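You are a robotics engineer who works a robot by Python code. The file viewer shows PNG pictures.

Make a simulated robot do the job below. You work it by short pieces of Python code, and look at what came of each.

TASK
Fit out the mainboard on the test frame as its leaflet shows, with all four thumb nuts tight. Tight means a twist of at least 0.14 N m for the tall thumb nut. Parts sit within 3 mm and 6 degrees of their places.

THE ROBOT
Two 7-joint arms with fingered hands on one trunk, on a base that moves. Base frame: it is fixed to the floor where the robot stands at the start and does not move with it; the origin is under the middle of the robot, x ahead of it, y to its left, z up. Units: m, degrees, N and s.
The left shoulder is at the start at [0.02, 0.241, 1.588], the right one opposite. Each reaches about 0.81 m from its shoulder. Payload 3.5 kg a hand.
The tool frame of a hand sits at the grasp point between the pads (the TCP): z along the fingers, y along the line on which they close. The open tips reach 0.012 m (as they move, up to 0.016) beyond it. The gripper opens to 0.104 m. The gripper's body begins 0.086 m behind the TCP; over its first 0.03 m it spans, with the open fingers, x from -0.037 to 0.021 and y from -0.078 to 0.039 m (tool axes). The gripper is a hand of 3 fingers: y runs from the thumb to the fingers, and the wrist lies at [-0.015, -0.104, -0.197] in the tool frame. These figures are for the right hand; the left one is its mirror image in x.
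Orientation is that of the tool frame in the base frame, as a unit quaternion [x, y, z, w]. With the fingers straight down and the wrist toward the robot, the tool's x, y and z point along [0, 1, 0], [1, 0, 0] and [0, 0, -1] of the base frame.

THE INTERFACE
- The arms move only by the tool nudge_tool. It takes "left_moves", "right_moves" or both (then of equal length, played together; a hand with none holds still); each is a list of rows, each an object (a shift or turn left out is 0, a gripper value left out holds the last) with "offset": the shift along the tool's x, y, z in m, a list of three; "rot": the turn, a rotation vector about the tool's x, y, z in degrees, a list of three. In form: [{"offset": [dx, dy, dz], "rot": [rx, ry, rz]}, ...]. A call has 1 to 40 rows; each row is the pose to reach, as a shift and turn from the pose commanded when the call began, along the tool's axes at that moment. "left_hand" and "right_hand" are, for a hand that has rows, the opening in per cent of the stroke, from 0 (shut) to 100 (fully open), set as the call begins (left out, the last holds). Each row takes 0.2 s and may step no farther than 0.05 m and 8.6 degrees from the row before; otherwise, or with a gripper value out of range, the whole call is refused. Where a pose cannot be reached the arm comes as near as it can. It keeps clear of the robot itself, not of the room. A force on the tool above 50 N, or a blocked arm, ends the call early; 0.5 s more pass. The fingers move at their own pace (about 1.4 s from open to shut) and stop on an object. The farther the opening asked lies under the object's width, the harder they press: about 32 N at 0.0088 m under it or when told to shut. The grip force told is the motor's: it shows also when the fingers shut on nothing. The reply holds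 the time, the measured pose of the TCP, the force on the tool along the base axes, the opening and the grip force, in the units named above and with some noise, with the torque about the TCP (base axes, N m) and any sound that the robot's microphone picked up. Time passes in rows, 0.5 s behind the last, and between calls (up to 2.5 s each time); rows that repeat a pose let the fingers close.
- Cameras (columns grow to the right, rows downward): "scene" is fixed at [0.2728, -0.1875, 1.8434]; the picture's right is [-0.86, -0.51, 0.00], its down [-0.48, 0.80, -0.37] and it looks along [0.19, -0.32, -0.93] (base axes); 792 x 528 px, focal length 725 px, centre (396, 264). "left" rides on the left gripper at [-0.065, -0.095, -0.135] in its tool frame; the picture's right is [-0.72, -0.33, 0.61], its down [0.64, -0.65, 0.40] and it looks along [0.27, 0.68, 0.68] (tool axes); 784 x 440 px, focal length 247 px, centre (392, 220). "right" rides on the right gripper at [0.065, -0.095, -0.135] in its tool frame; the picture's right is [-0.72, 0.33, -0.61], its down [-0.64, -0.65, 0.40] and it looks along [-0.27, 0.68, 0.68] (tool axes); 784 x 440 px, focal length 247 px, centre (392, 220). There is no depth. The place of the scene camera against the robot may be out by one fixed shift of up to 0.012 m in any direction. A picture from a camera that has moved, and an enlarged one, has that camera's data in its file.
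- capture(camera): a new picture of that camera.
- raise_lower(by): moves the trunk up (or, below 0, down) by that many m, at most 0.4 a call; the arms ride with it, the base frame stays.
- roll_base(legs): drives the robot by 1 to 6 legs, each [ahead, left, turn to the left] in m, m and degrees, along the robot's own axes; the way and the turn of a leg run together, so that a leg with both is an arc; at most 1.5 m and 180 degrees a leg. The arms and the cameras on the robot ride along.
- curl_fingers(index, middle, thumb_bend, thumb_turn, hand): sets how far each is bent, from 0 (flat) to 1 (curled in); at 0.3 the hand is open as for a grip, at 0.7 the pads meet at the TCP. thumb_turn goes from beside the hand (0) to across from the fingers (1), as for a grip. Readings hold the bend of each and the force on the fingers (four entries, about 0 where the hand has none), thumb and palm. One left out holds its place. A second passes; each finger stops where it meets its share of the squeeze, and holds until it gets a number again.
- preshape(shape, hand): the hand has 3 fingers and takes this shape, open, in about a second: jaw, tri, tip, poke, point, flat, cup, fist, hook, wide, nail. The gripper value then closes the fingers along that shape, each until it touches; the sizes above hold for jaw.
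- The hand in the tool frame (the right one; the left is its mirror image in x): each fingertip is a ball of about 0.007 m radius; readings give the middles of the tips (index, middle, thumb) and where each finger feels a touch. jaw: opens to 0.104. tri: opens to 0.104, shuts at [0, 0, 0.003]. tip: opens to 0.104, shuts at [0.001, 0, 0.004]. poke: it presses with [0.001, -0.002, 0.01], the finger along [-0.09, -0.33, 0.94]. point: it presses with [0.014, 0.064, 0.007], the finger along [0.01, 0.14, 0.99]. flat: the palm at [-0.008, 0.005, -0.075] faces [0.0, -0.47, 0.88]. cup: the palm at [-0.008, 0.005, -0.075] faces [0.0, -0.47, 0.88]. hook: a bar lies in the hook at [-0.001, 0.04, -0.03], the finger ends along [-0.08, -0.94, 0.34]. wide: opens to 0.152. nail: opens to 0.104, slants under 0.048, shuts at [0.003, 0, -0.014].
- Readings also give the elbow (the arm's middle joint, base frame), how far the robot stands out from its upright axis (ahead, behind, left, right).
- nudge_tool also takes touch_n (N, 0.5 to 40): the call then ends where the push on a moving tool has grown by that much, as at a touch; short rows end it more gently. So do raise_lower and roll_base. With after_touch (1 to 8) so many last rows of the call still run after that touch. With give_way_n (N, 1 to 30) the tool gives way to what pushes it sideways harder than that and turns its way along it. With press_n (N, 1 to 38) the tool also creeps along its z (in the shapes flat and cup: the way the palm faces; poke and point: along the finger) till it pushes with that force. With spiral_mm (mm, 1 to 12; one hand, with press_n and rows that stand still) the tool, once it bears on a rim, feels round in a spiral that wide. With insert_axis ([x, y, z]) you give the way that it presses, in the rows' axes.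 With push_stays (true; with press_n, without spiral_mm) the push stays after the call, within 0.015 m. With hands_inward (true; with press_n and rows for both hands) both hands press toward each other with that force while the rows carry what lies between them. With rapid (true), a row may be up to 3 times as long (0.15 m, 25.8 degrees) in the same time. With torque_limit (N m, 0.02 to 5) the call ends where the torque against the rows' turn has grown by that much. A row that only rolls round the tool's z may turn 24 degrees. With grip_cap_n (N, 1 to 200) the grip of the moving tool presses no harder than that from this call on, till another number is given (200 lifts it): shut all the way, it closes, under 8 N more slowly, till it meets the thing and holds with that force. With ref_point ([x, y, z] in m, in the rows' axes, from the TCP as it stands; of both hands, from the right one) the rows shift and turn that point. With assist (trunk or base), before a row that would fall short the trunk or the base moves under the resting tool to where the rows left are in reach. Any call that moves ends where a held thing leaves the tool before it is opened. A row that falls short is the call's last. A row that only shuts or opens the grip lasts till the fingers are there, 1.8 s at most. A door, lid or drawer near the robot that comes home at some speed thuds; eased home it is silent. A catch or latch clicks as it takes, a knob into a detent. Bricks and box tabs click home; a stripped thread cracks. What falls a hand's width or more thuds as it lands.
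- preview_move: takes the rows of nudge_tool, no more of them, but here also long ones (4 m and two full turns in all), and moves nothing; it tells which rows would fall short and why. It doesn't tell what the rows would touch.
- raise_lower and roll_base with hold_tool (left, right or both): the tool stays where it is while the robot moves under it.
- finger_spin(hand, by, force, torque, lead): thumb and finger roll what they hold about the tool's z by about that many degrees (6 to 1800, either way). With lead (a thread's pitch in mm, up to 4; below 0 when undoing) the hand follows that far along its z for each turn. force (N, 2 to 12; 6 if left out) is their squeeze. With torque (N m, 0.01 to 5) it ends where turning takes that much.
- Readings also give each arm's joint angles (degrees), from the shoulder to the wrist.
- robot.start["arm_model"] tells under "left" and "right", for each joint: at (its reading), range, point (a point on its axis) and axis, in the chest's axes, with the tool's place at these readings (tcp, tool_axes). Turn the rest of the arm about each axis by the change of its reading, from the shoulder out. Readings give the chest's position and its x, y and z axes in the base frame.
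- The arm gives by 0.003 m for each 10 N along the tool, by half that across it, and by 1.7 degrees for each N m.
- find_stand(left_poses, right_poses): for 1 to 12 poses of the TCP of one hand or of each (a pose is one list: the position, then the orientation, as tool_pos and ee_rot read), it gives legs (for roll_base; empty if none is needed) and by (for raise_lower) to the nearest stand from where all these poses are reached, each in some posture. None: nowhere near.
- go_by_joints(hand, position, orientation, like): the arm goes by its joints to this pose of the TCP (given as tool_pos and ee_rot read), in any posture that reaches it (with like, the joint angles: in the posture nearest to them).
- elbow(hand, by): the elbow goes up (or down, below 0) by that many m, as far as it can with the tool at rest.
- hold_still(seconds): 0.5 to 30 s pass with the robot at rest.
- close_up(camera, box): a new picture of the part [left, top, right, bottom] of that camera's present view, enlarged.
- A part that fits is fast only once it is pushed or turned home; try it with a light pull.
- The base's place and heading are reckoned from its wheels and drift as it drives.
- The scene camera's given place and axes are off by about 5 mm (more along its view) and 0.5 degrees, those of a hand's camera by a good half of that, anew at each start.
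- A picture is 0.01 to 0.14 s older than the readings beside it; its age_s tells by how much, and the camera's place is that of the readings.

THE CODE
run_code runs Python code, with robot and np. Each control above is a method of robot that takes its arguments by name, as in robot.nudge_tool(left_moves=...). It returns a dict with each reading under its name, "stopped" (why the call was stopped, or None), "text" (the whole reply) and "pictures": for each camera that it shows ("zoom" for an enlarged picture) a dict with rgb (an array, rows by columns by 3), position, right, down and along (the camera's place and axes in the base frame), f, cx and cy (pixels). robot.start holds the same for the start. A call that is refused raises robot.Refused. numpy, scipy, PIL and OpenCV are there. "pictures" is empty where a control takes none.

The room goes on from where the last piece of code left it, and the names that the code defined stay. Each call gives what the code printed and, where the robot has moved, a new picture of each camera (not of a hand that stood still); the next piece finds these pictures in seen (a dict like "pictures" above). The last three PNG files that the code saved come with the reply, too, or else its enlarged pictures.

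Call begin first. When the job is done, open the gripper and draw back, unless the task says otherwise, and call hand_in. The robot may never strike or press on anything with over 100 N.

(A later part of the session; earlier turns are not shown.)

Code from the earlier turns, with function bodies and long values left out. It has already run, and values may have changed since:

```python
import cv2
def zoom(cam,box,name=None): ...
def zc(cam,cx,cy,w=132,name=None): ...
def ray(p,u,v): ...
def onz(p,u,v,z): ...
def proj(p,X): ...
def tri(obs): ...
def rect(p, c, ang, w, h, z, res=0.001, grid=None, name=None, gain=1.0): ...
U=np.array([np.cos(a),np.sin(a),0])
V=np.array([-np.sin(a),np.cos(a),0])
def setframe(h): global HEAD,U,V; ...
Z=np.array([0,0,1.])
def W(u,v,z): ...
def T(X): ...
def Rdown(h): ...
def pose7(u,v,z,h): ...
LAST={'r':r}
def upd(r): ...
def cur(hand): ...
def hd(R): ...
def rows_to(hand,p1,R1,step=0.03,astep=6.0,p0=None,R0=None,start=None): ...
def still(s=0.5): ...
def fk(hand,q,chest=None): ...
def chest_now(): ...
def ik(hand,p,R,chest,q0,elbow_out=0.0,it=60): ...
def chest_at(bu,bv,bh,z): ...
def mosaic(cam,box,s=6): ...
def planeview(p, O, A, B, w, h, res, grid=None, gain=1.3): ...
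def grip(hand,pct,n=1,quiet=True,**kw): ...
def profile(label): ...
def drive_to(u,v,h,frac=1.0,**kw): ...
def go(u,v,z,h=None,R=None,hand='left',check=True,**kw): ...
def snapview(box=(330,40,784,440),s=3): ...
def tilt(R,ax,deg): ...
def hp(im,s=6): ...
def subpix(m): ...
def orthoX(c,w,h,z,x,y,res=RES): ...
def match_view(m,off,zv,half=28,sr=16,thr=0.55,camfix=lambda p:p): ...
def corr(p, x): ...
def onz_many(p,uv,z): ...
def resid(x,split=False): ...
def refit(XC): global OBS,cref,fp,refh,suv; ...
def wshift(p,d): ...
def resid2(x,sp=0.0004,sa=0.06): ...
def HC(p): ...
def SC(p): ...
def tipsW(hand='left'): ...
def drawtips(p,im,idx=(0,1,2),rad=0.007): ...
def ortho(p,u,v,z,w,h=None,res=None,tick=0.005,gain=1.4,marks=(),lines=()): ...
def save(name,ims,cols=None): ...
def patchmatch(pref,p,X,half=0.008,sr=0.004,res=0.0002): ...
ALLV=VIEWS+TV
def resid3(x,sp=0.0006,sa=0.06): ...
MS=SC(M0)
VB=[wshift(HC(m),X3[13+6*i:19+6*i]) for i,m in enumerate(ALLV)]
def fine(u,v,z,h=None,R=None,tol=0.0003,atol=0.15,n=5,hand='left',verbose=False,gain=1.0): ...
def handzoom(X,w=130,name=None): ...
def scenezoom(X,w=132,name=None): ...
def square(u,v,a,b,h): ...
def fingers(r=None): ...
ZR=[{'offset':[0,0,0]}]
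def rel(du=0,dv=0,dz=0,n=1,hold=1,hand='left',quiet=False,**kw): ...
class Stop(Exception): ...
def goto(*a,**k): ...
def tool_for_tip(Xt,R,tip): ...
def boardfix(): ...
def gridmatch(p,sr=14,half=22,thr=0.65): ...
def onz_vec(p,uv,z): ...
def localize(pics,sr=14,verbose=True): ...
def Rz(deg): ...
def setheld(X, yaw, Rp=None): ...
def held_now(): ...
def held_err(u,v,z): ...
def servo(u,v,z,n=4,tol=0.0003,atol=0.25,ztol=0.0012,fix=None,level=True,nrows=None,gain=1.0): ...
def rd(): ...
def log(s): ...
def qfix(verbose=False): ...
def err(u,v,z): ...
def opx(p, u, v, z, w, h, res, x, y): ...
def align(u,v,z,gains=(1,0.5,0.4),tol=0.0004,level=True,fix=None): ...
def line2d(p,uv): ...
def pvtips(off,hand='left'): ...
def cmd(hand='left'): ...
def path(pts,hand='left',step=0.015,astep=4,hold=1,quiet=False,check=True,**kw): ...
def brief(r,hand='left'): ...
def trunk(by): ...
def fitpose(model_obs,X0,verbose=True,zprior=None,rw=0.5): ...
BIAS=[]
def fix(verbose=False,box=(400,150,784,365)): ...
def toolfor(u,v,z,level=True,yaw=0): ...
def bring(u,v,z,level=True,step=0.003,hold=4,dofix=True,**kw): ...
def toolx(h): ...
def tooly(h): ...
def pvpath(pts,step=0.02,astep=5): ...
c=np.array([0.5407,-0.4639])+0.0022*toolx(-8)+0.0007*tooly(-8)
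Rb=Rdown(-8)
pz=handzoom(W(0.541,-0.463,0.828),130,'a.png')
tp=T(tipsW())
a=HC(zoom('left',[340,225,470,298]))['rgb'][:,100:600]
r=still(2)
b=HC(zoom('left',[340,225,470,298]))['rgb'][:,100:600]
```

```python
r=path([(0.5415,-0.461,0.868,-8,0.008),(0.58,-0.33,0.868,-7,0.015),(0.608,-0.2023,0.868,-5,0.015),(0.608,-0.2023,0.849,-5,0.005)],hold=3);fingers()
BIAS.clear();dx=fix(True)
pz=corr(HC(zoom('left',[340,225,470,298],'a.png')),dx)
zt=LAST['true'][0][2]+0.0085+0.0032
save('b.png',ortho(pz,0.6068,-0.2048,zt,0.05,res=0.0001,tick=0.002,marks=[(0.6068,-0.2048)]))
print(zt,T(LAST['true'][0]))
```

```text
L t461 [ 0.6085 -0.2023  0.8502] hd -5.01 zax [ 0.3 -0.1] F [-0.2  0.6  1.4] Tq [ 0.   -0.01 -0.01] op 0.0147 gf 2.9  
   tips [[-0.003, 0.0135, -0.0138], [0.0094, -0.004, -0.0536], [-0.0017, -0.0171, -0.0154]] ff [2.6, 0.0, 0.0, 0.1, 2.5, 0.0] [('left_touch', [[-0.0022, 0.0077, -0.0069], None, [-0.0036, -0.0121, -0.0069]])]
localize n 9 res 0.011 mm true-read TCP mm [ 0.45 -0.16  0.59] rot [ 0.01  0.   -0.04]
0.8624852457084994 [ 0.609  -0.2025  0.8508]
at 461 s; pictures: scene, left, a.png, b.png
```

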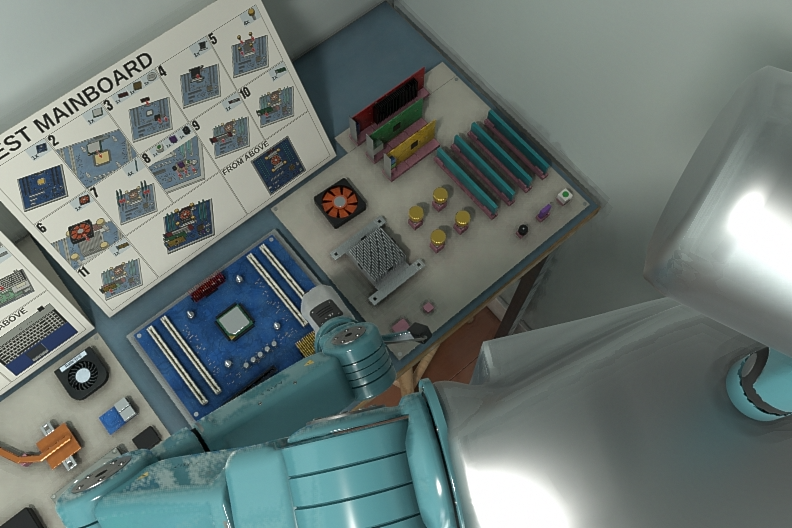

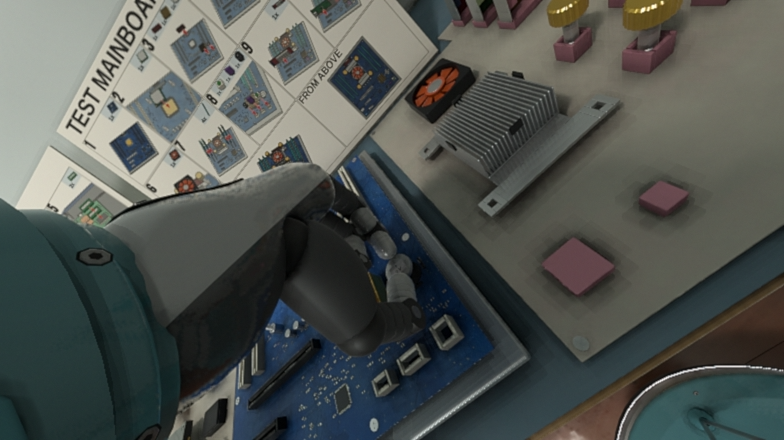

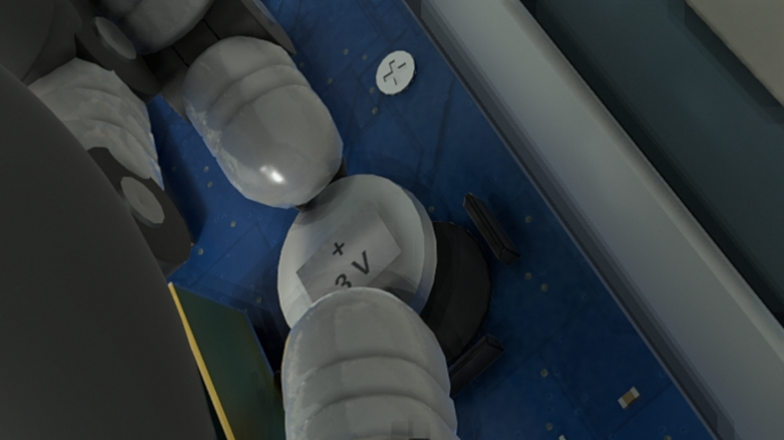

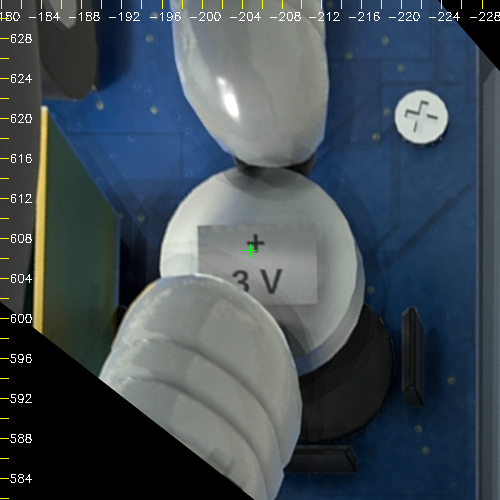

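```python
setheld(W(0.6059,-0.2051,zt-0.001),0)
r=bring(0.6068,-0.2048,0.8475,level=False,step=0.002,hold=0,touch_n=1.5,dofix=False);fingers()
dx=fix(True,(300,270,602,440));err(0.6068,-0.2048,0.849)
pz=corr(HC(zoom('left',[340,225,470,298],'a.png')),dx);X,_=held_now()
save('b.png',ortho(pz,0.6068,-0.2048,X[2],0.05,res=0.0001,tick=0.002,marks=[(0.6068,-0.2048)],lines=[[(0.6068+0.01*np.cos(a),-0.2048+0.01*np.sin(a)) for a in np.linspace(0,6.28,40)]]))
```

```text
L t463 [ 0.609  -0.2031  0.8388] hd -5.17 zax [0.2 0.1] F [-0.2 -0.1  0. ] Tq [ 0.01 -0.03  0.02] op 0.0147 gf 3.3 TOUCH stopped in row 7 ( 
   tips [[-0.003, 0.0135, -0.0138], [0.0094, -0.004, -0.0536], [-0.0017, -0.0171, -0.0154]] ff [3.4, 0.0, 0.0, 0.1, 2.7, 0.1] [('left_touch', [[-0.0022, 0.008, -0.0075], None, [-0.0045, -0.0115, -0.0082]])]
localize n 72 res 0.034 mm true-read TCP mm [-0.43  0.54 -0.14] rot [-0.02 -0.03  0.  ]
  err mm [ 1.32  0.41 -0.35] deg [-0.14  0.02  0.12]
at 463 s; pictures: scene, left, a.png, b.png
```

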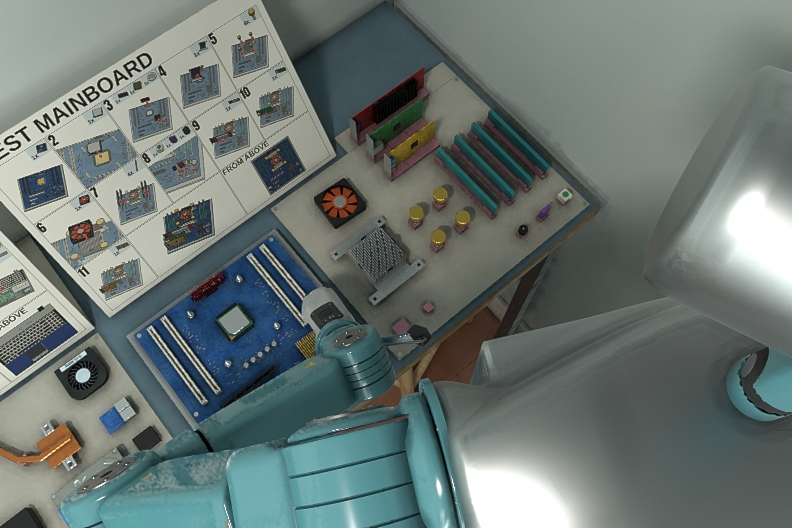

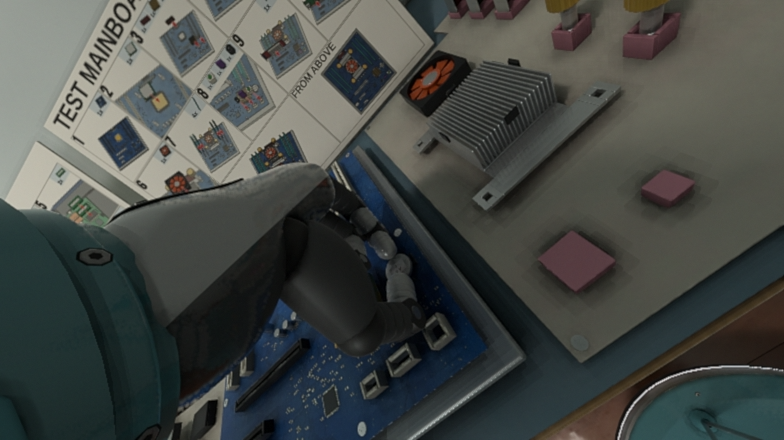

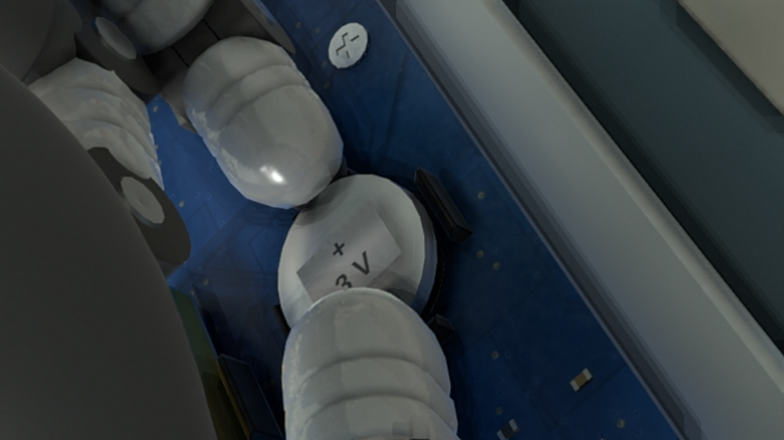

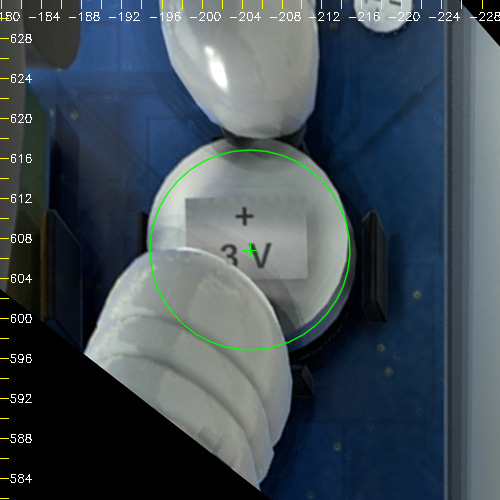

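```python
r=grip('left',26,n=4,quiet=False);fingers()
r=rel(dz=0.04,n=6,hold=3)
# tool pose from the picture's own camera data
CT=[]
for m in ALLV:
    A=np.array([m['right'],m['down'],m['along']]).T;t,R=m['tool'];CT.append((R.T@(m['position']-t),R.T@A))
CAMP=np.mean([c[0] for c in CT],0);u_,_,vt=np.linalg.svd(np.mean([c[1] for c in CT],0));CAMR=u_@vt;print(CAMP,np.std([c[0] for c in CT],0))
_n={'position':CAMP,'right':CAMR[:,0],'down':CAMR[:,1],'along':CAMR[:,2]};_c=HC(_n);CP=_c['position'];CR=np.array([_c['right'],_c['down'],_c['along']]).T
def toolof(p):
    B=np.array([p['right'],p['down'],p['along']]).T;R=B@CR.T;return p['position']-R@CP,R
_localize=localize
def localize(pics,sr=14,verbose=True):
    if isinstance(pics,dict): pics=[pics]
    dx=_localize(pics,sr,verbose);LAST['true']=toolof(corr(pics[0],dx));return dx
dx=fix(True,(300,220,692,440))
pz=corr(handzoom(W(0.6068,-0.2048,0.849),130,'a.png'),dx)
save('b.png',ortho(pz,0.6068,-0.2048,0.849,0.05,res=0.0001,tick=0.002,marks=[(0.6068,-0.2048)],lines=[[(0.6068+0.01*np.cos(a),-0.2048+0.01*np.sin(a)) for a in np.linspace(0,6.28,40)]]))
```

```text
L t465 [ 0.6093 -0.2029  0.8388] hd -5.01 zax [ 0.3 -0.1] F [-0.4  0.4  0.5] Tq [-0.    0.04 -0.05] op 0.027 gf 0.1  
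   tips [[-0.0024, 0.0208, -0.0146], [0.0093, -0.0042, -0.0469], [-0.0013, -0.0214, -0.0146]] ff [0.2, 0.1, 0.0, 0.0, 0.1, 0.0] []
L t467 [ 0.611  -0.2031  0.88  ] hd -5.01 zax [ 0.3 -0.1] F [ 0.7  0.4 -0.3] Tq [ 0.   -0.03  0.02] op 0.027 gf 0.1  
[-0.0647 -0.0952 -0.1356] [0.0008 0.0009 0.0009]
localize n 151 res 0.034 mm true-read TCP mm [-0.3  -0.82 -1.95] rot [ 0.06 -0.09  0.02]
at 467 s; pictures: scene, left, a.png, b.png
```

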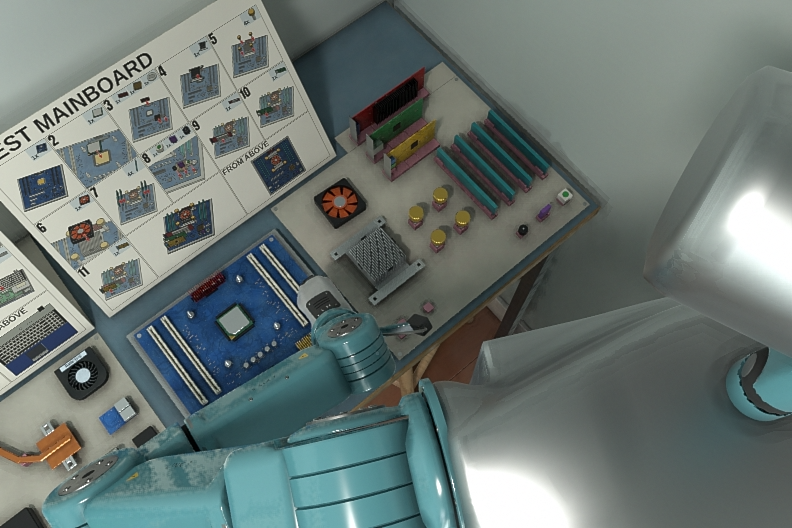

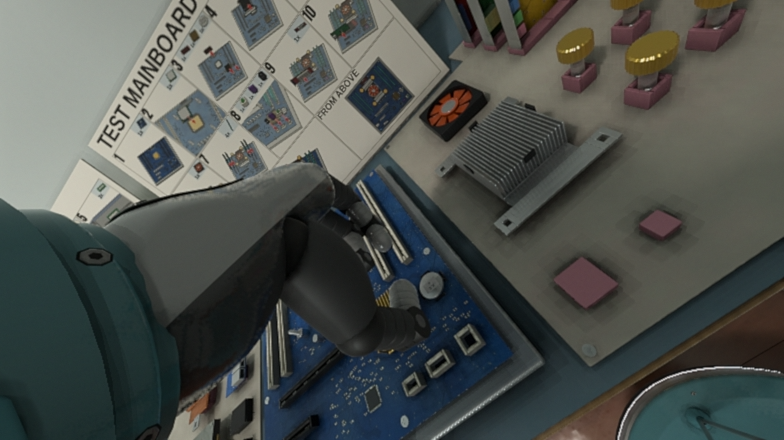

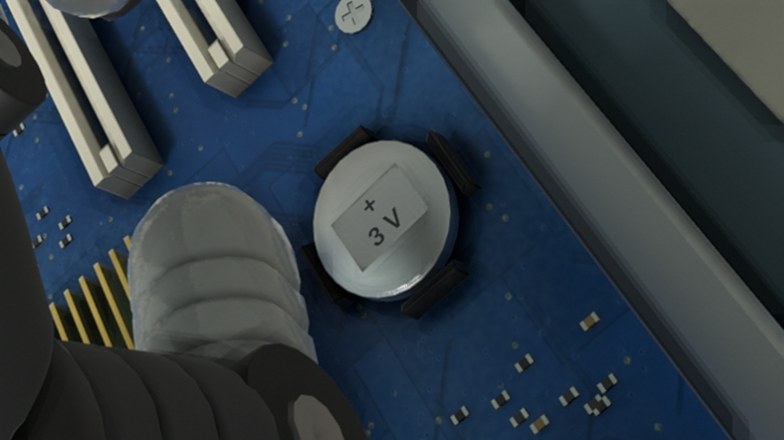

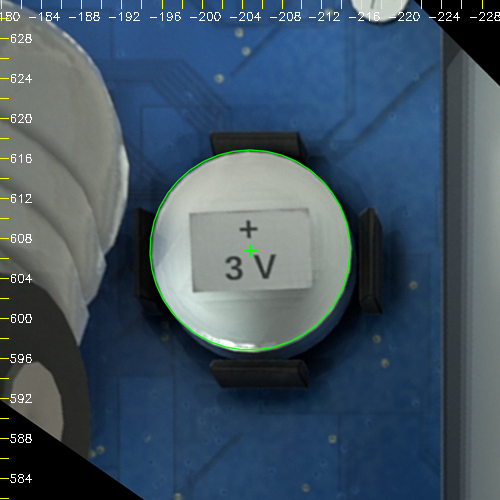

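```python
CAMP=np.array([-0.065,-0.095,-0.135]);_n['position']=CAMP;_c=HC(_n);CP=_c['position']
r=grip('left',5,n=4)
r=path([(0.6078,-0.2025,0.848,-5,0.008)],hold=0)
r=rel(dz=-0.01,n=6,hold=0,touch_n=2)
r=upd(robot.nudge_tool(left_moves=ZR*6,press_n=6));brief(r);fingers()
r=rel(dz=0.05,n=6)
save('a.png',[ortho(p,0.658,-0.322,0.8365,0.12,0.13,res=0.0002,tick=0.005) for p in (MS,VB[7],VB[3])],3)
def crop(p,X,w=0.03,n=300):
    # view facing the camera, centred on X, up = z
    o=np.array(p['position']);d=(X-o)/np.linalg.norm(X-o);A=np.cross(d,Z);A/=np.linalg.norm(A);B=np.cross(d,A)
    im=planeview(p,X,A,B,w,w,w/n,gain=1.4);cv2.drawMarker(im,(n//2,n//2),(0,255,0),cv2.MARKER_CROSS,14,1);return im,(p,X,A,B,w,n)
def cobs(c,x,y):
    p,X,A,B,w,n=c;return (p,*proj(p,X+A*(x-n/2)*w/n+B*(y-n/2)*w/n))
cs=[crop(p,W(0.6615,-0.1433,0.862),0.04,400) for p in (MS,VB[0],VB[1],VB[5])]
save('b.png',[c[0] for c in cs])
```

```text
L t470 [ 0.6073 -0.2023  0.8493] hd -5.01 zax [0.2 0.1] F [ 0.1  0.  -0.4] Tq [0.03 0.   0.04] op 0.0075 gf 0.0  
L t472 [ 0.6082 -0.2026  0.8379] hd -5.01 zax [ 0.3 -0.1] F [ 0.6 -0.2  2.2] Tq [-0.01 -0.01 -0.02] op 0.0076 gf 1.0  
L t473 [ 0.6073 -0.2025  0.8372] hd -5.01 zax [ 0.4 -0.2] F [ 0.9 -0.3  6.2] Tq [-0.01  0.01  0.01] op 0.0054 gf 0.5  ['heard: snap']
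   tips [[-0.0047, 0.0073, -0.0153], [0.0083, -0.0036, -0.0491], [-0.0029, -0.0078, -0.0168]] ff [3.9, 0.1, 0.1, 0.0, 2.4, 0.0] [('left_touch', [[-0.0071, 0.0082, -0.0091], None, [-0.0032, -0.008, -0.0082]])]
L t475 [ 0.6086 -0.2015  0.8854] hd -5.01 zax [ 0.4 -0. ] F [-0.3 -0.2  0.3] Tq [-0.03 -0.01 -0.04] op 0.0054 gf 0.1
at 475 s; pictures: scene, left, a.png, b.png
```

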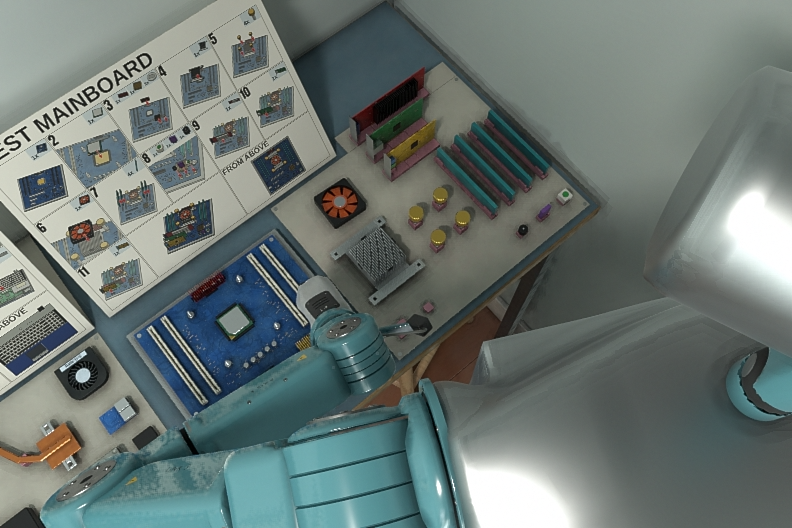

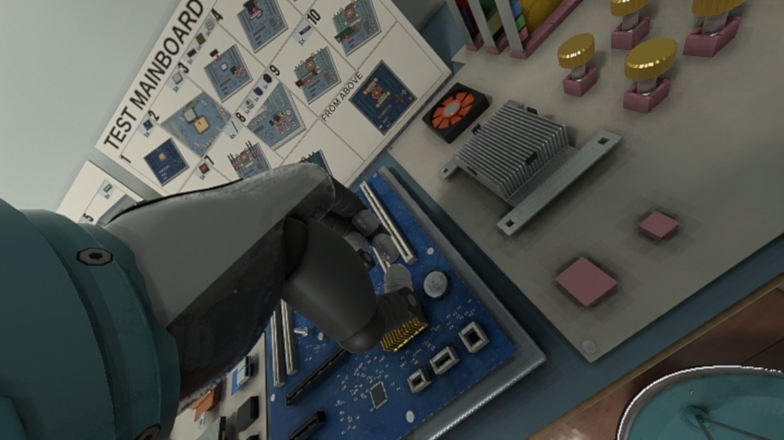

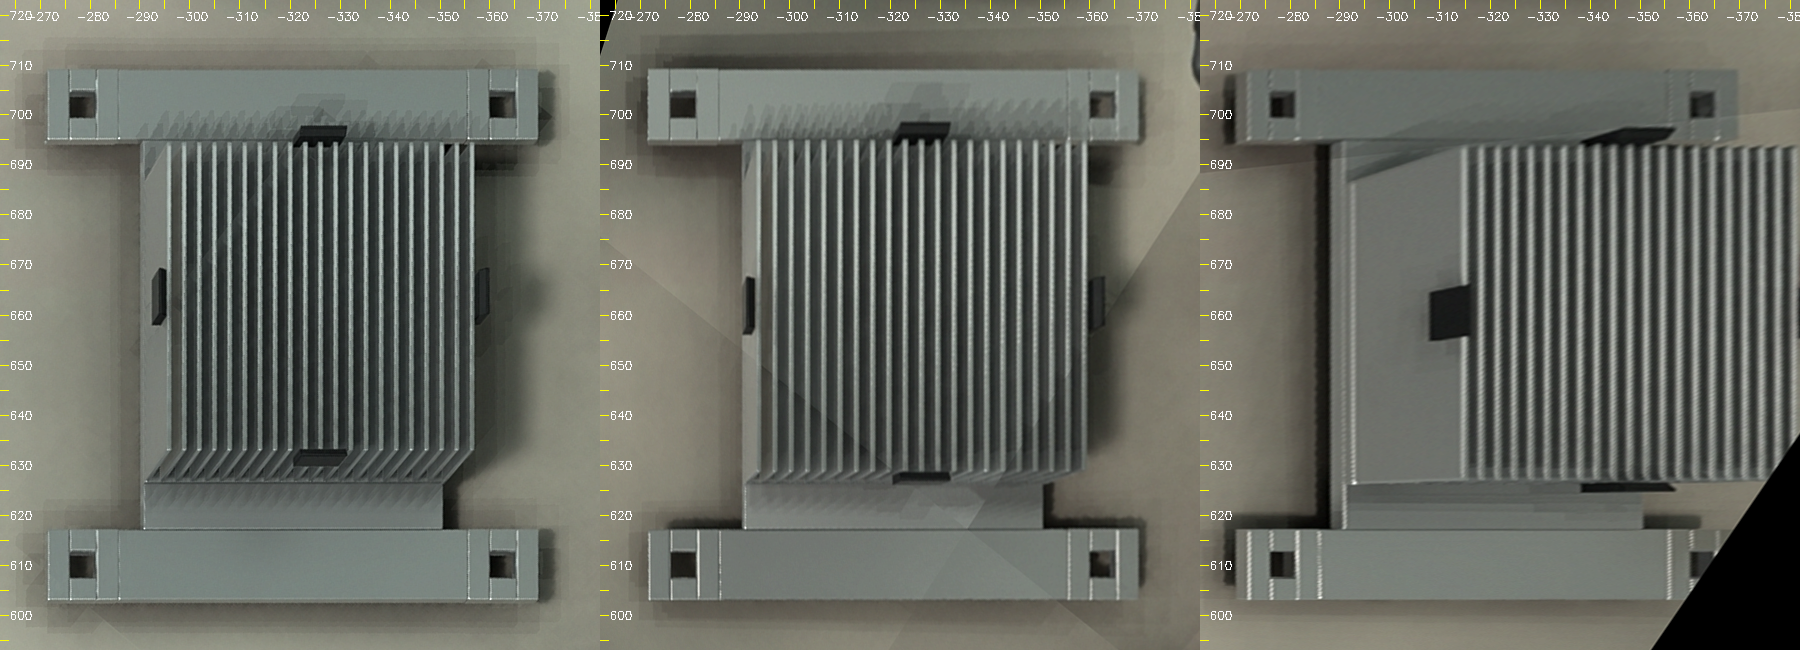

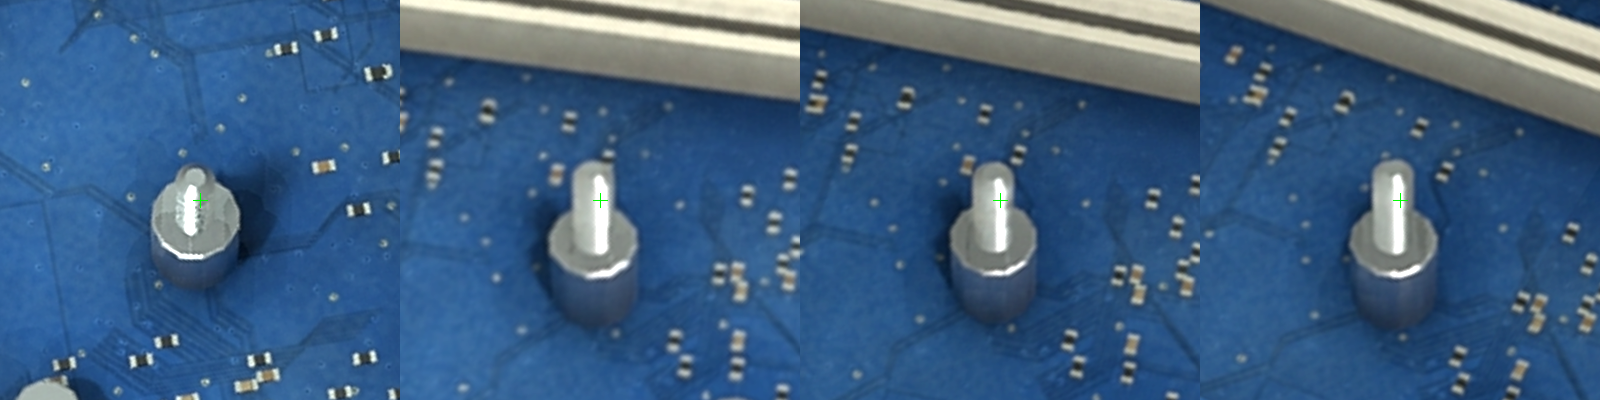

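```python
for nm,pts in (('tip',[(195,176),(193,172),(193,175),(193,171)]),('shoulder',[(196,219),(193,240),(193,239),(193,240)])):
    X,res=tri([cobs(c[1],*q) for c,q in zip(cs,pts)]);print(nm,T(X),res)
r=path([(0.65,-0.28,0.92,-60,0.02)],hold=0)
trunk(-0.06)
r=upd(robot.preshape(shape='jaw',hand='left'));r=grip('left',72,n=4);fingers()
r=path([(0.6553,-0.3208,0.90,-90,0.02),(0.6553,-0.3208,0.875,-90,0.01)],hold=3)
pz=handzoom(W(0.656,-0.3205,0.84),300,'a.png');tp=T(tipsW())
save('b.png',ortho(pz,0.656,-0.3205,0.8365,0.13,res=0.0002,tick=0.005,marks=list(tp)+[(0.6101,-0.2785),(0.6101,-0.3625)]))
```

```text
tip [ 0.6622 -0.1429  0.8671] [0.18 0.09 0.12 0.11]
shoulder [ 0.6621 -0.143   0.8549] [0.15 0.1  0.1  0.08]
L t478 [ 0.6496 -0.2798  0.9199] hd -59.98 zax [ 0.2 -0.1] F [0.1 0.8 0.3] Tq [ 0.01 -0.03  0.02] op 0.0054 gf 0.1  
L t480 [ 0.6499 -0.2799  0.9219] hd -59.75 zax [ 0.2 -0.1] F [-0.4 -0.9  0.2] Tq [-0.01  0.02  0.04] op 0.0054 gf 0.1  
chest [0.1469, -0.3704, 1.2753] Relbow [ 0.1343 -0.532   0.9701] Lelbow [0.5896 0.0921 1.1623] [44.0, 65.7, -69.6, 132.3, 34.6, -53.2, 40.3]
   tips [[-0.0062, 0.0454, 0.0032], [0.011, 0.0451, 0.0043], [0.0002, -0.0459, 0.0037]] ff [0.0, 0.0, 0.1, 0.0, 0.0, 0.0] []
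L t486 [ 0.6558 -0.3208  0.8757] hd -89.76 zax [0.1 0. ] F [-0.5  0.2 -0.1] Tq [-0.    0.03  0.03] op 0.079 gf 0.1
at 486 s; pictures: scene, right, left, a.png, b.png
```

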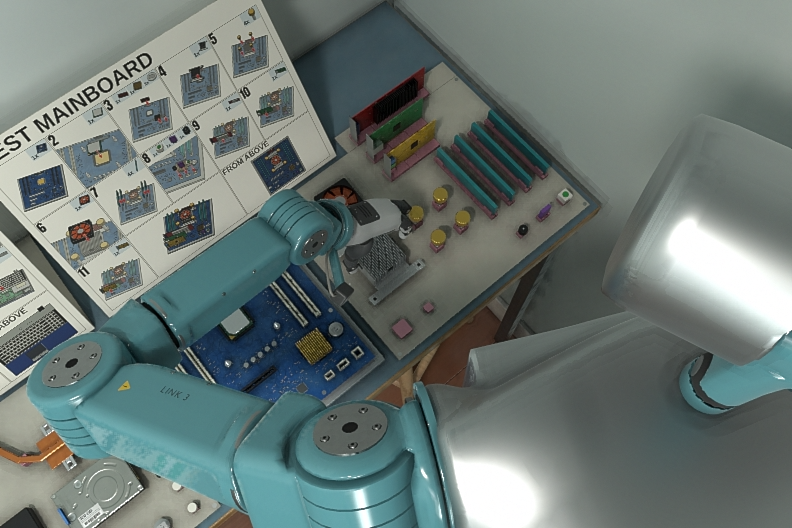

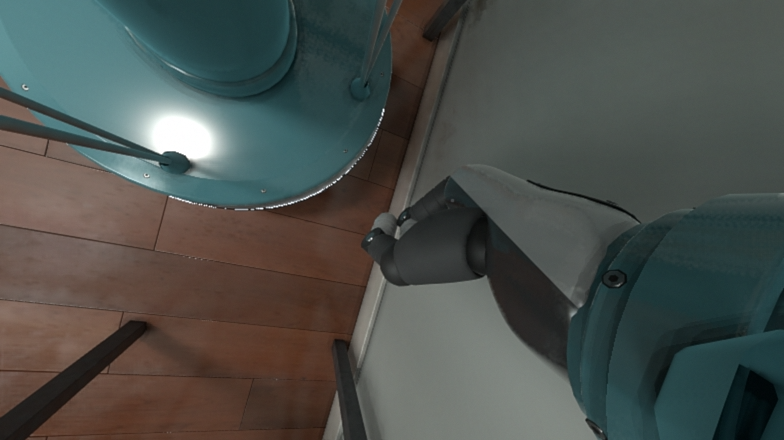

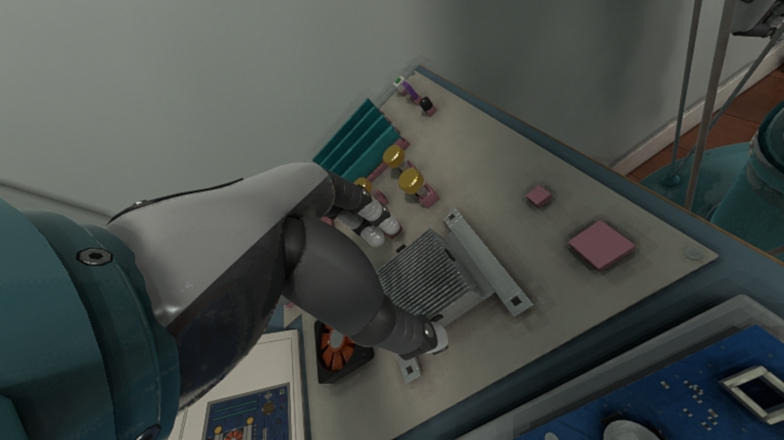

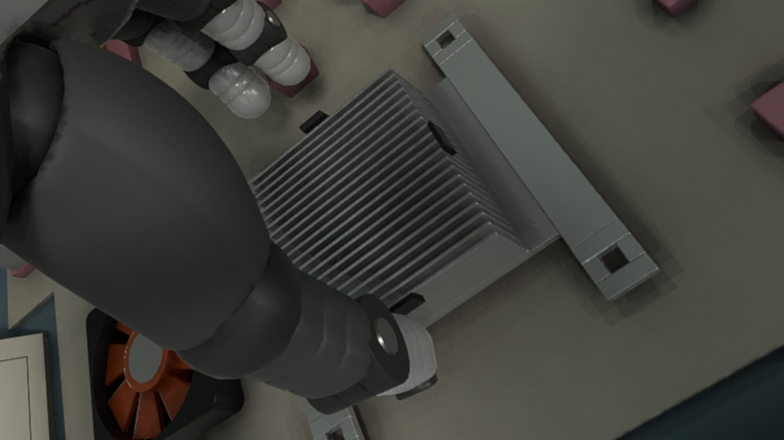

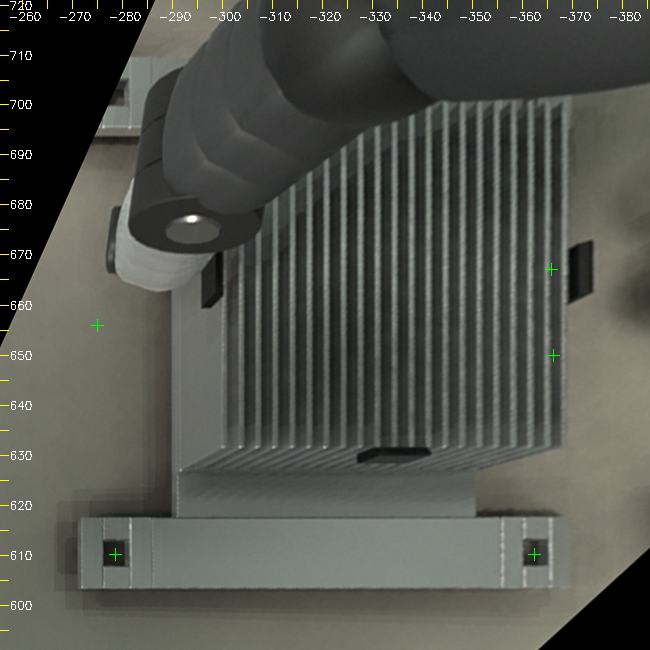

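```python
r=grip('left',68,n=4);fingers()
r=path([(0.6555,-0.3203,0.843,-90,0.004)],hold=2,touch_n=2.5);fingers();assert not r['stopped']
r=upd(robot.nudge_tool(left_moves=ZR*8,left_hand=0,grip_cap_n=22));brief(r);fingers()
r=rel(dz=0.008,n=3,hold=3);fingers()
pz=HC(zoom('left',[330,190,590,390],'a.png'))
```

```text
tips [[-0.0064, 0.0421, 0.0039], [0.011, 0.0431, 0.0037], [-0.0002, -0.0428, 0.0038]] ff [0.0, 0.0, 0.0, 0.0, 0.1, 0.1] []
L t490 [ 0.6558 -0.3204  0.8431] hd -89.76 zax [0.1 0. ] F [ 0.5 -0.  -0.4] Tq [-0.04  0.03  0.01] op 0.0712 gf 0.1  
   tips [[-0.0064, 0.0421, 0.0039], [0.011, 0.0431, 0.0037], [-0.0002, -0.0428, 0.0038]] ff [0.1, 0.0, 0.0, 0.0, 0.1, 0.1] []
L t492 [ 0.6559 -0.3202  0.8429] hd -89.76 zax [0.1 0. ] F [0.4 0.8 0.2] Tq [0.03 0.01 0.01] op 0.0517 gf 21.4  
   tips [[-0.0054, 0.0337, 0.0042], [0.0106, 0.0349, 0.0036], [0.0002, -0.0353, 0.0028]] ff [12.3, 8.0, 0.1, 0.0, 20.7, 0.1] [('left_touch', [[-0.0054, 0.0294, 0.0037], [0.0108, 0.0303, 0.0037], [0.0004, -0.0306, 0.003]])]
L t493 [ 0.6538 -0.3188  0.8515] hd -89.76 zax [0.1 0. ] F [ 0.1 -0.5 -2.9] Tq [ 0.    0.   -0.02] op 0.0517 gf 22.0  
   tips [[-0.0054, 0.0337, 0.0042], [0.0106, 0.0349, 0.0036], [0.0002, -0.0353, 0.0028]] ff [12.3, 8.1, 0.0, 0.0, 20.3, 0.0] [('left_touch', [[-0.005, 0.0293, 0.0047], [0.0108, 0.03, 0.0039], [-0.0002, -0.0299, 0.0027]])]
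at 493 s; pictures: scene, left, a.png
```

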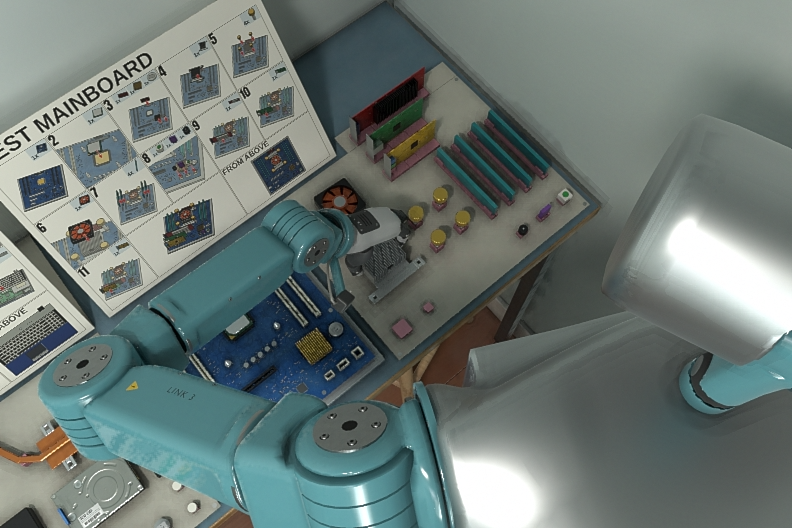

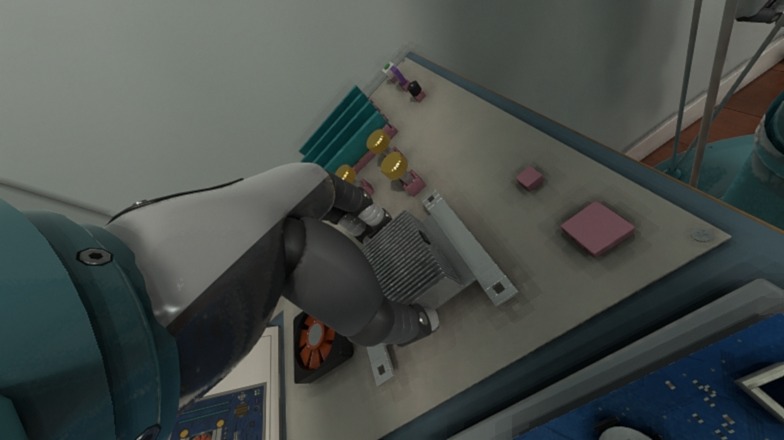

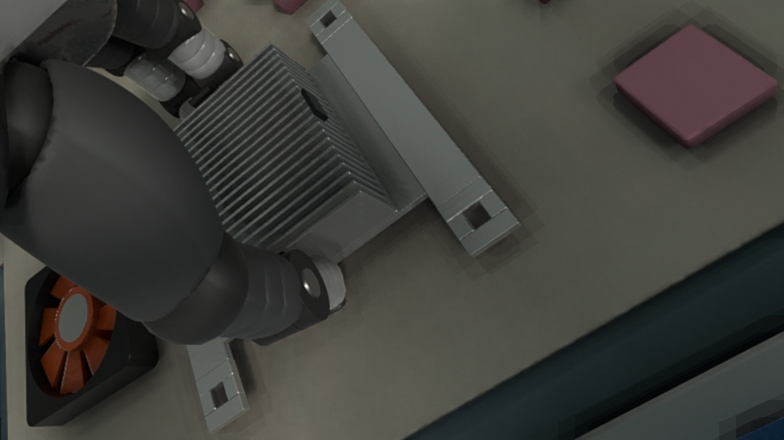

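```python
r=path([(0.6553,-0.3203,0.905,-90,0.008),(0.7074,-0.1008,0.905,-90,0.015),(0.7074,-0.1008,0.884,-90,0.005)],hold=4);fingers()
BIAS.clear();dx=fix(True,(440,120,784,313))
pz=corr(HC(zoom('left',[330,180,590,400],'a.png')),dx);ps=scenezoom(W(0.708,-0.1008,0.875),150,'b.png')
STUDS=[(0.708+a,-0.1008+b) for a in (-0.046,0.046) for b in (0.042,-0.042)]
zb=LAST['true'][0][2]-0.0065;print(zb)
save('c.png',[ortho(q,0.708,-0.1008,zb,0.125,res=0.00016,tick=0.005,lines=[square(*s,0.0052,0.0052,0) for s in STUDS]) for q in (pz,ps)])
```

```text
L t500 [ 0.707  -0.0998  0.883 ] hd -89.76 zax [0.1 0. ] F [-0.1 -0.3 -2.2] Tq [-0.01  0.02 -0.02] op 0.0511 gf 22.0  
   tips [[-0.0069, 0.0344, 0.0041], [0.0106, 0.0349, 0.0036], [0.0019, -0.0348, 0.0036]] ff [12.8, 8.8, 0.1, 0.1, 21.5, 0.1] [('left_touch', [[-0.0074, 0.0296, 0.0039], [0.0116, 0.0302, 0.0033], [0.0022, -0.0297, 0.0026]])]
localize n 224 res 0.015 mm true-read TCP mm [ 1.57 -0.62  0.19] rot [ 0.02 -0.09  0.02]
0.8770927025672645
at 500 s; pictures: scene, left, a.png, b.png, c.png
```

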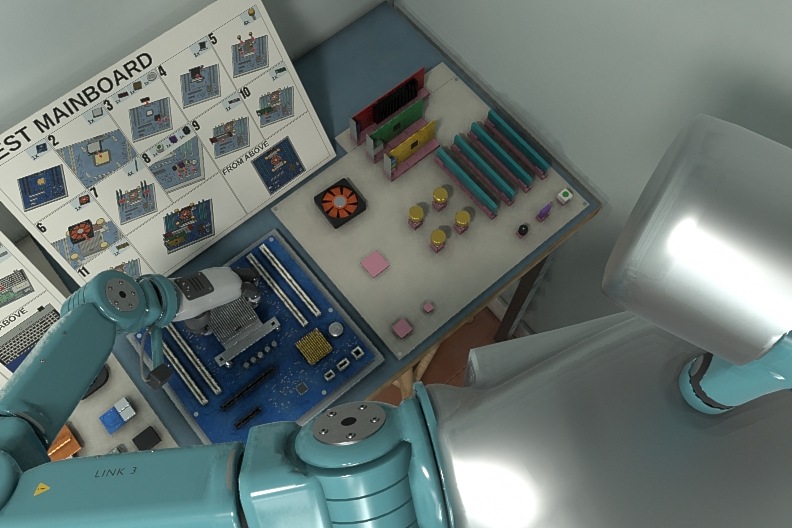

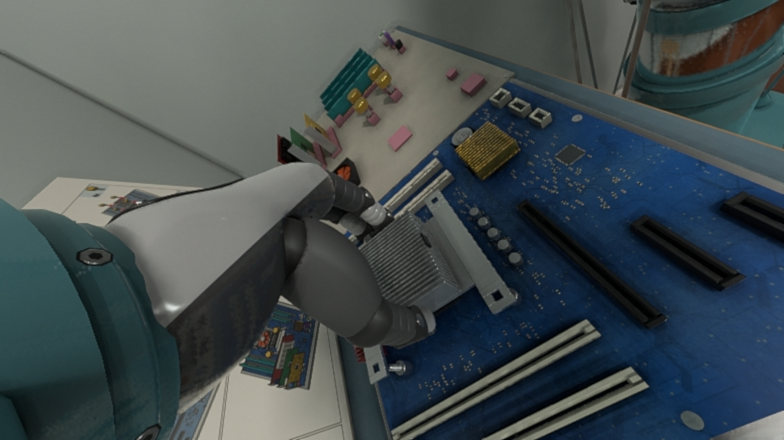

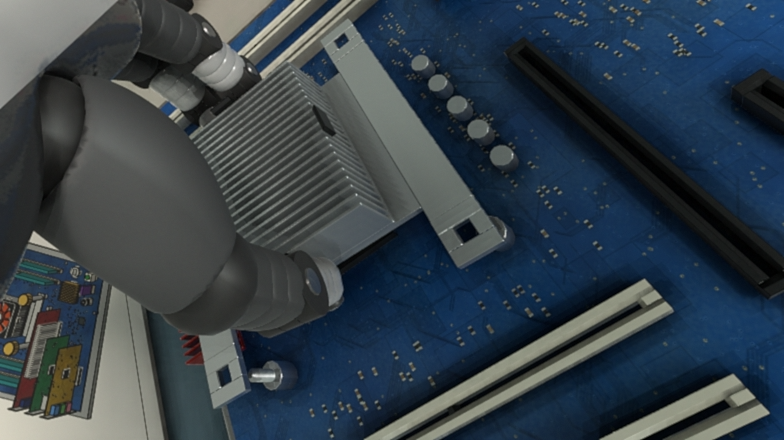

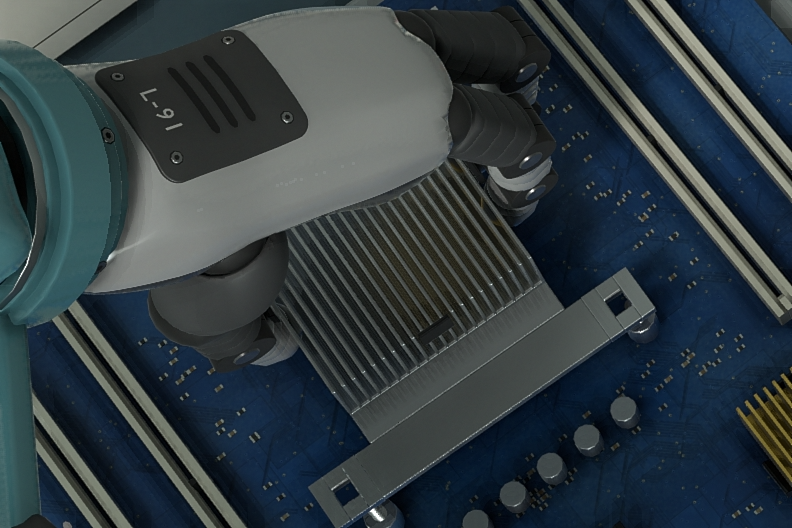

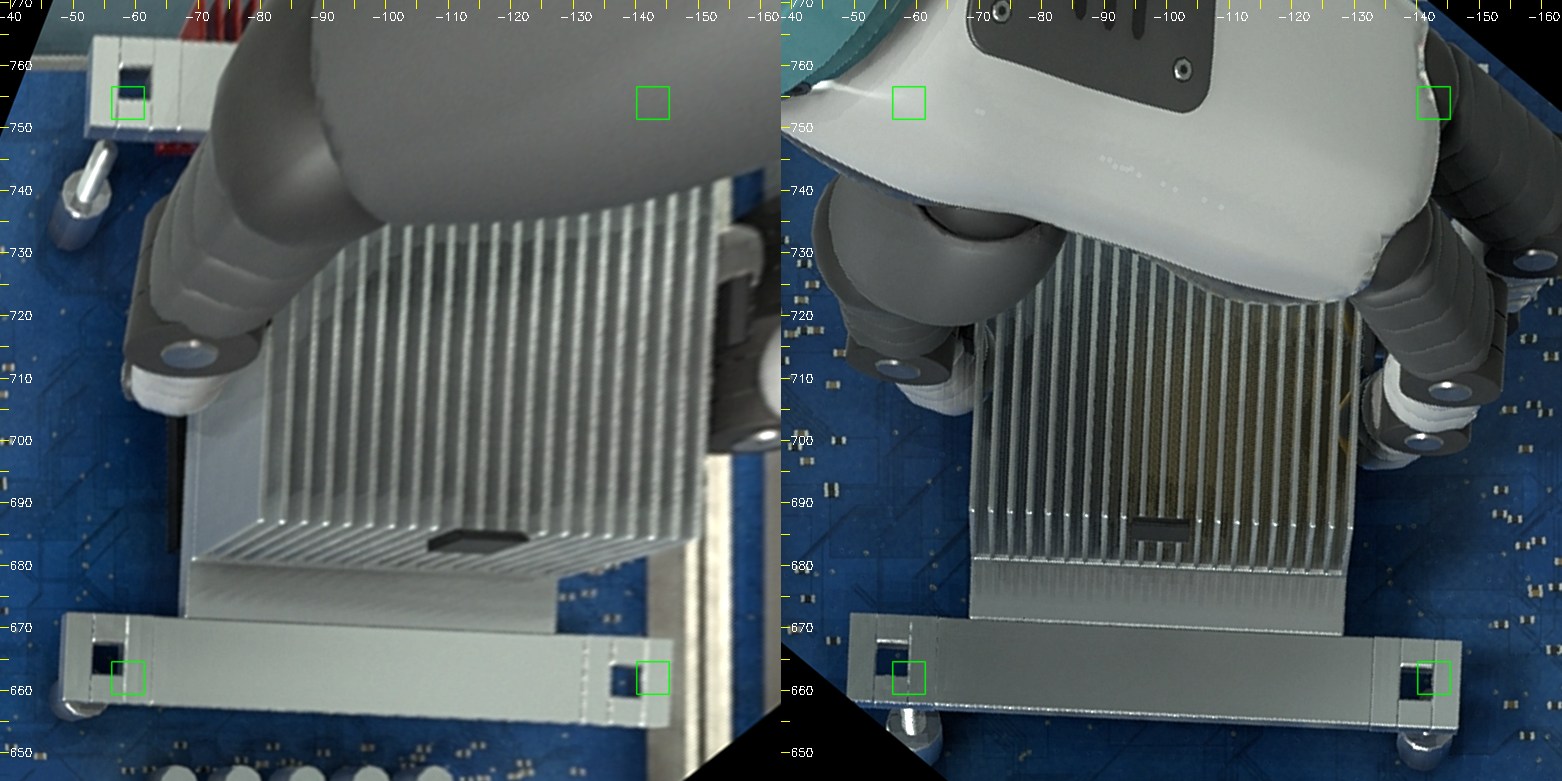

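```python
a=(0.708,-0.1008,zb,0.125,0.125,0.00016)
HM={'FL':(-0.046,0.042,0),'FR':(-0.046,-0.042,0),'BL':(0.046,0.042,0)}
mo=[(HM['FL'],*opx(pz,*a,108.5,658.5)),(HM['FR'],*opx(pz,*a,627,681)),(HM['BL'],*opx(pz,*a,135,81)),(HM['FL'],*opx(ps,*a,111.5,656.5)),(HM['FR'],*opx(ps,*a,635.5,681.5))]
X,Rp=fitpose(mo,W(0.708,-0.1,zb));setheld(X,0,Rp)
TR={'ref':{'h':pz,'s':ps},'pose':(X,Rp),'pts':[('h',HM['FL'],0.0068,'uv'),('h',HM['FR'],0.0068,'uv'),('h',HM['BL'],0.0068,'uv'),('s',HM['FL'],0.0068,'uv'),('s',HM['FR'],0.0068,'uv')]}
def axes_of(Rp,pl):
    return {'uv':(Rp@-V,Rp@-U),'uz':(Rp@-U,Rp@-Z),'vz':(Rp@-V,Rp@-Z)}[pl]
def track(pics,sr=0.004,res=0.00012,thr=0.5,verbose=True,**kw):
    X0,R0=TR['pose'];X,Rp=held_now()
    for it in range(2):
        mo=[];scs=[]
        for c,m,half,pl in TR['pts']:
            if c not in pics: continue
            A0,B0=axes_of(R0,pl);A,B=axes_of(Rp,pl)
            t=planeview(TR['ref'][c],X0+R0@W(*m),A0,B0,2*half,2*half,res,gain=1);w=planeview(pics[c],X+Rp@W(*m),A,B,2*(half+sr),2*(half+sr),res,gain=1)
            g=lambda im:cv2.GaussianBlur(np.log(im.astype(np.float32)+20),(0,0),1.0)
            hpf=lambda im:g(im)-cv2.GaussianBlur(g(im),(0,0),8)
            mm=cv2.matchTemplate(hpf(w),hpf(t),cv2.TM_CCOEFF_NORMED);x,y,sc=subpix(mm);n=(mm.shape[0]-1)/2;scs.append(round(sc,2))
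            if sc>thr: mo.append((m,pics[c],*proj(pics[c],X+Rp@W(*m)+A*(x-n)*res+B*(y-n)*res)))
        X,Rp=fitpose(mo,X,verbose=verbose and it==1,**kw);sr=0.0015
    if verbose: print('   scores',scs)
    setheld(X,0,Rp);return X,Rp
def cool_look(z):
    dx=fix(False,(440,120,784,313))
    global pz,ps
    pz=corr(HC(zoom('left',[330,180,590,400])),dx);ps=scenezoom(W(0.700,-0.1008,0.868),150)
    track({'h':pz,'s':ps});return err(0.708,-0.1008,z)
r=bring(0.708,-0.1008,0.8745,dofix=False);cool_look(0.8745)
r=bring(0.708,-0.1008,0.873,dofix=False);cool_look(0.873)
X,_=held_now()
save('c.png',[ortho(q,0.708,-0.1008,X[2],0.125,res=0.00016,tick=0.005,lines=[square(*s,0.0052,0.0052,0) for s in STUDS]) for q in (pz,ps)])
```

```text
pose [ 0.7096 -0.0999  0.8765] rot(u,v,z) deg [ 0.57 -0.5  -2.41] res mm [0.24 0.16 0.08 0.26 0.14]
L t501 [ 0.7065 -0.1001  0.8803] hd -87.55 zax [-0.5 -0.6] F [ 0.9 -0.  -2.6] Tq [ 0.02 -0.03  0.01] op 0.0511 gf 22.4  
pose [ 0.7075 -0.1     0.8748] rot(u,v,z) deg [-0.3   0.48  3.04] res mm [0.   0.01 0.   0.02]
   scores [0.8, 0.83, 0.82, 0.41, 0.83]
  err mm [ 0.54 -0.78 -0.26] deg [ 0.3  -0.48 -3.04]
L t502 [ 0.7072 -0.1006  0.8799] hd -90.45 zax [-0.2 -0.1] F [ 0.5  0.5 -2.6] Tq [-0.01 -0.04  0.01] op 0.0511 gf 22.0  
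pose [ 0.7081 -0.101   0.8731] rot(u,v,z) deg [ 0.01 -0.    0.12] res mm [0.05 0.01 0.02 0.04 0.02]
   scores [0.73, 0.87, 0.86, 0.71, 0.72]
  err mm [-0.12  0.24 -0.05] deg [-0.01  0.   -0.12]
at 502 s; pictures: scene, left, c.png
```

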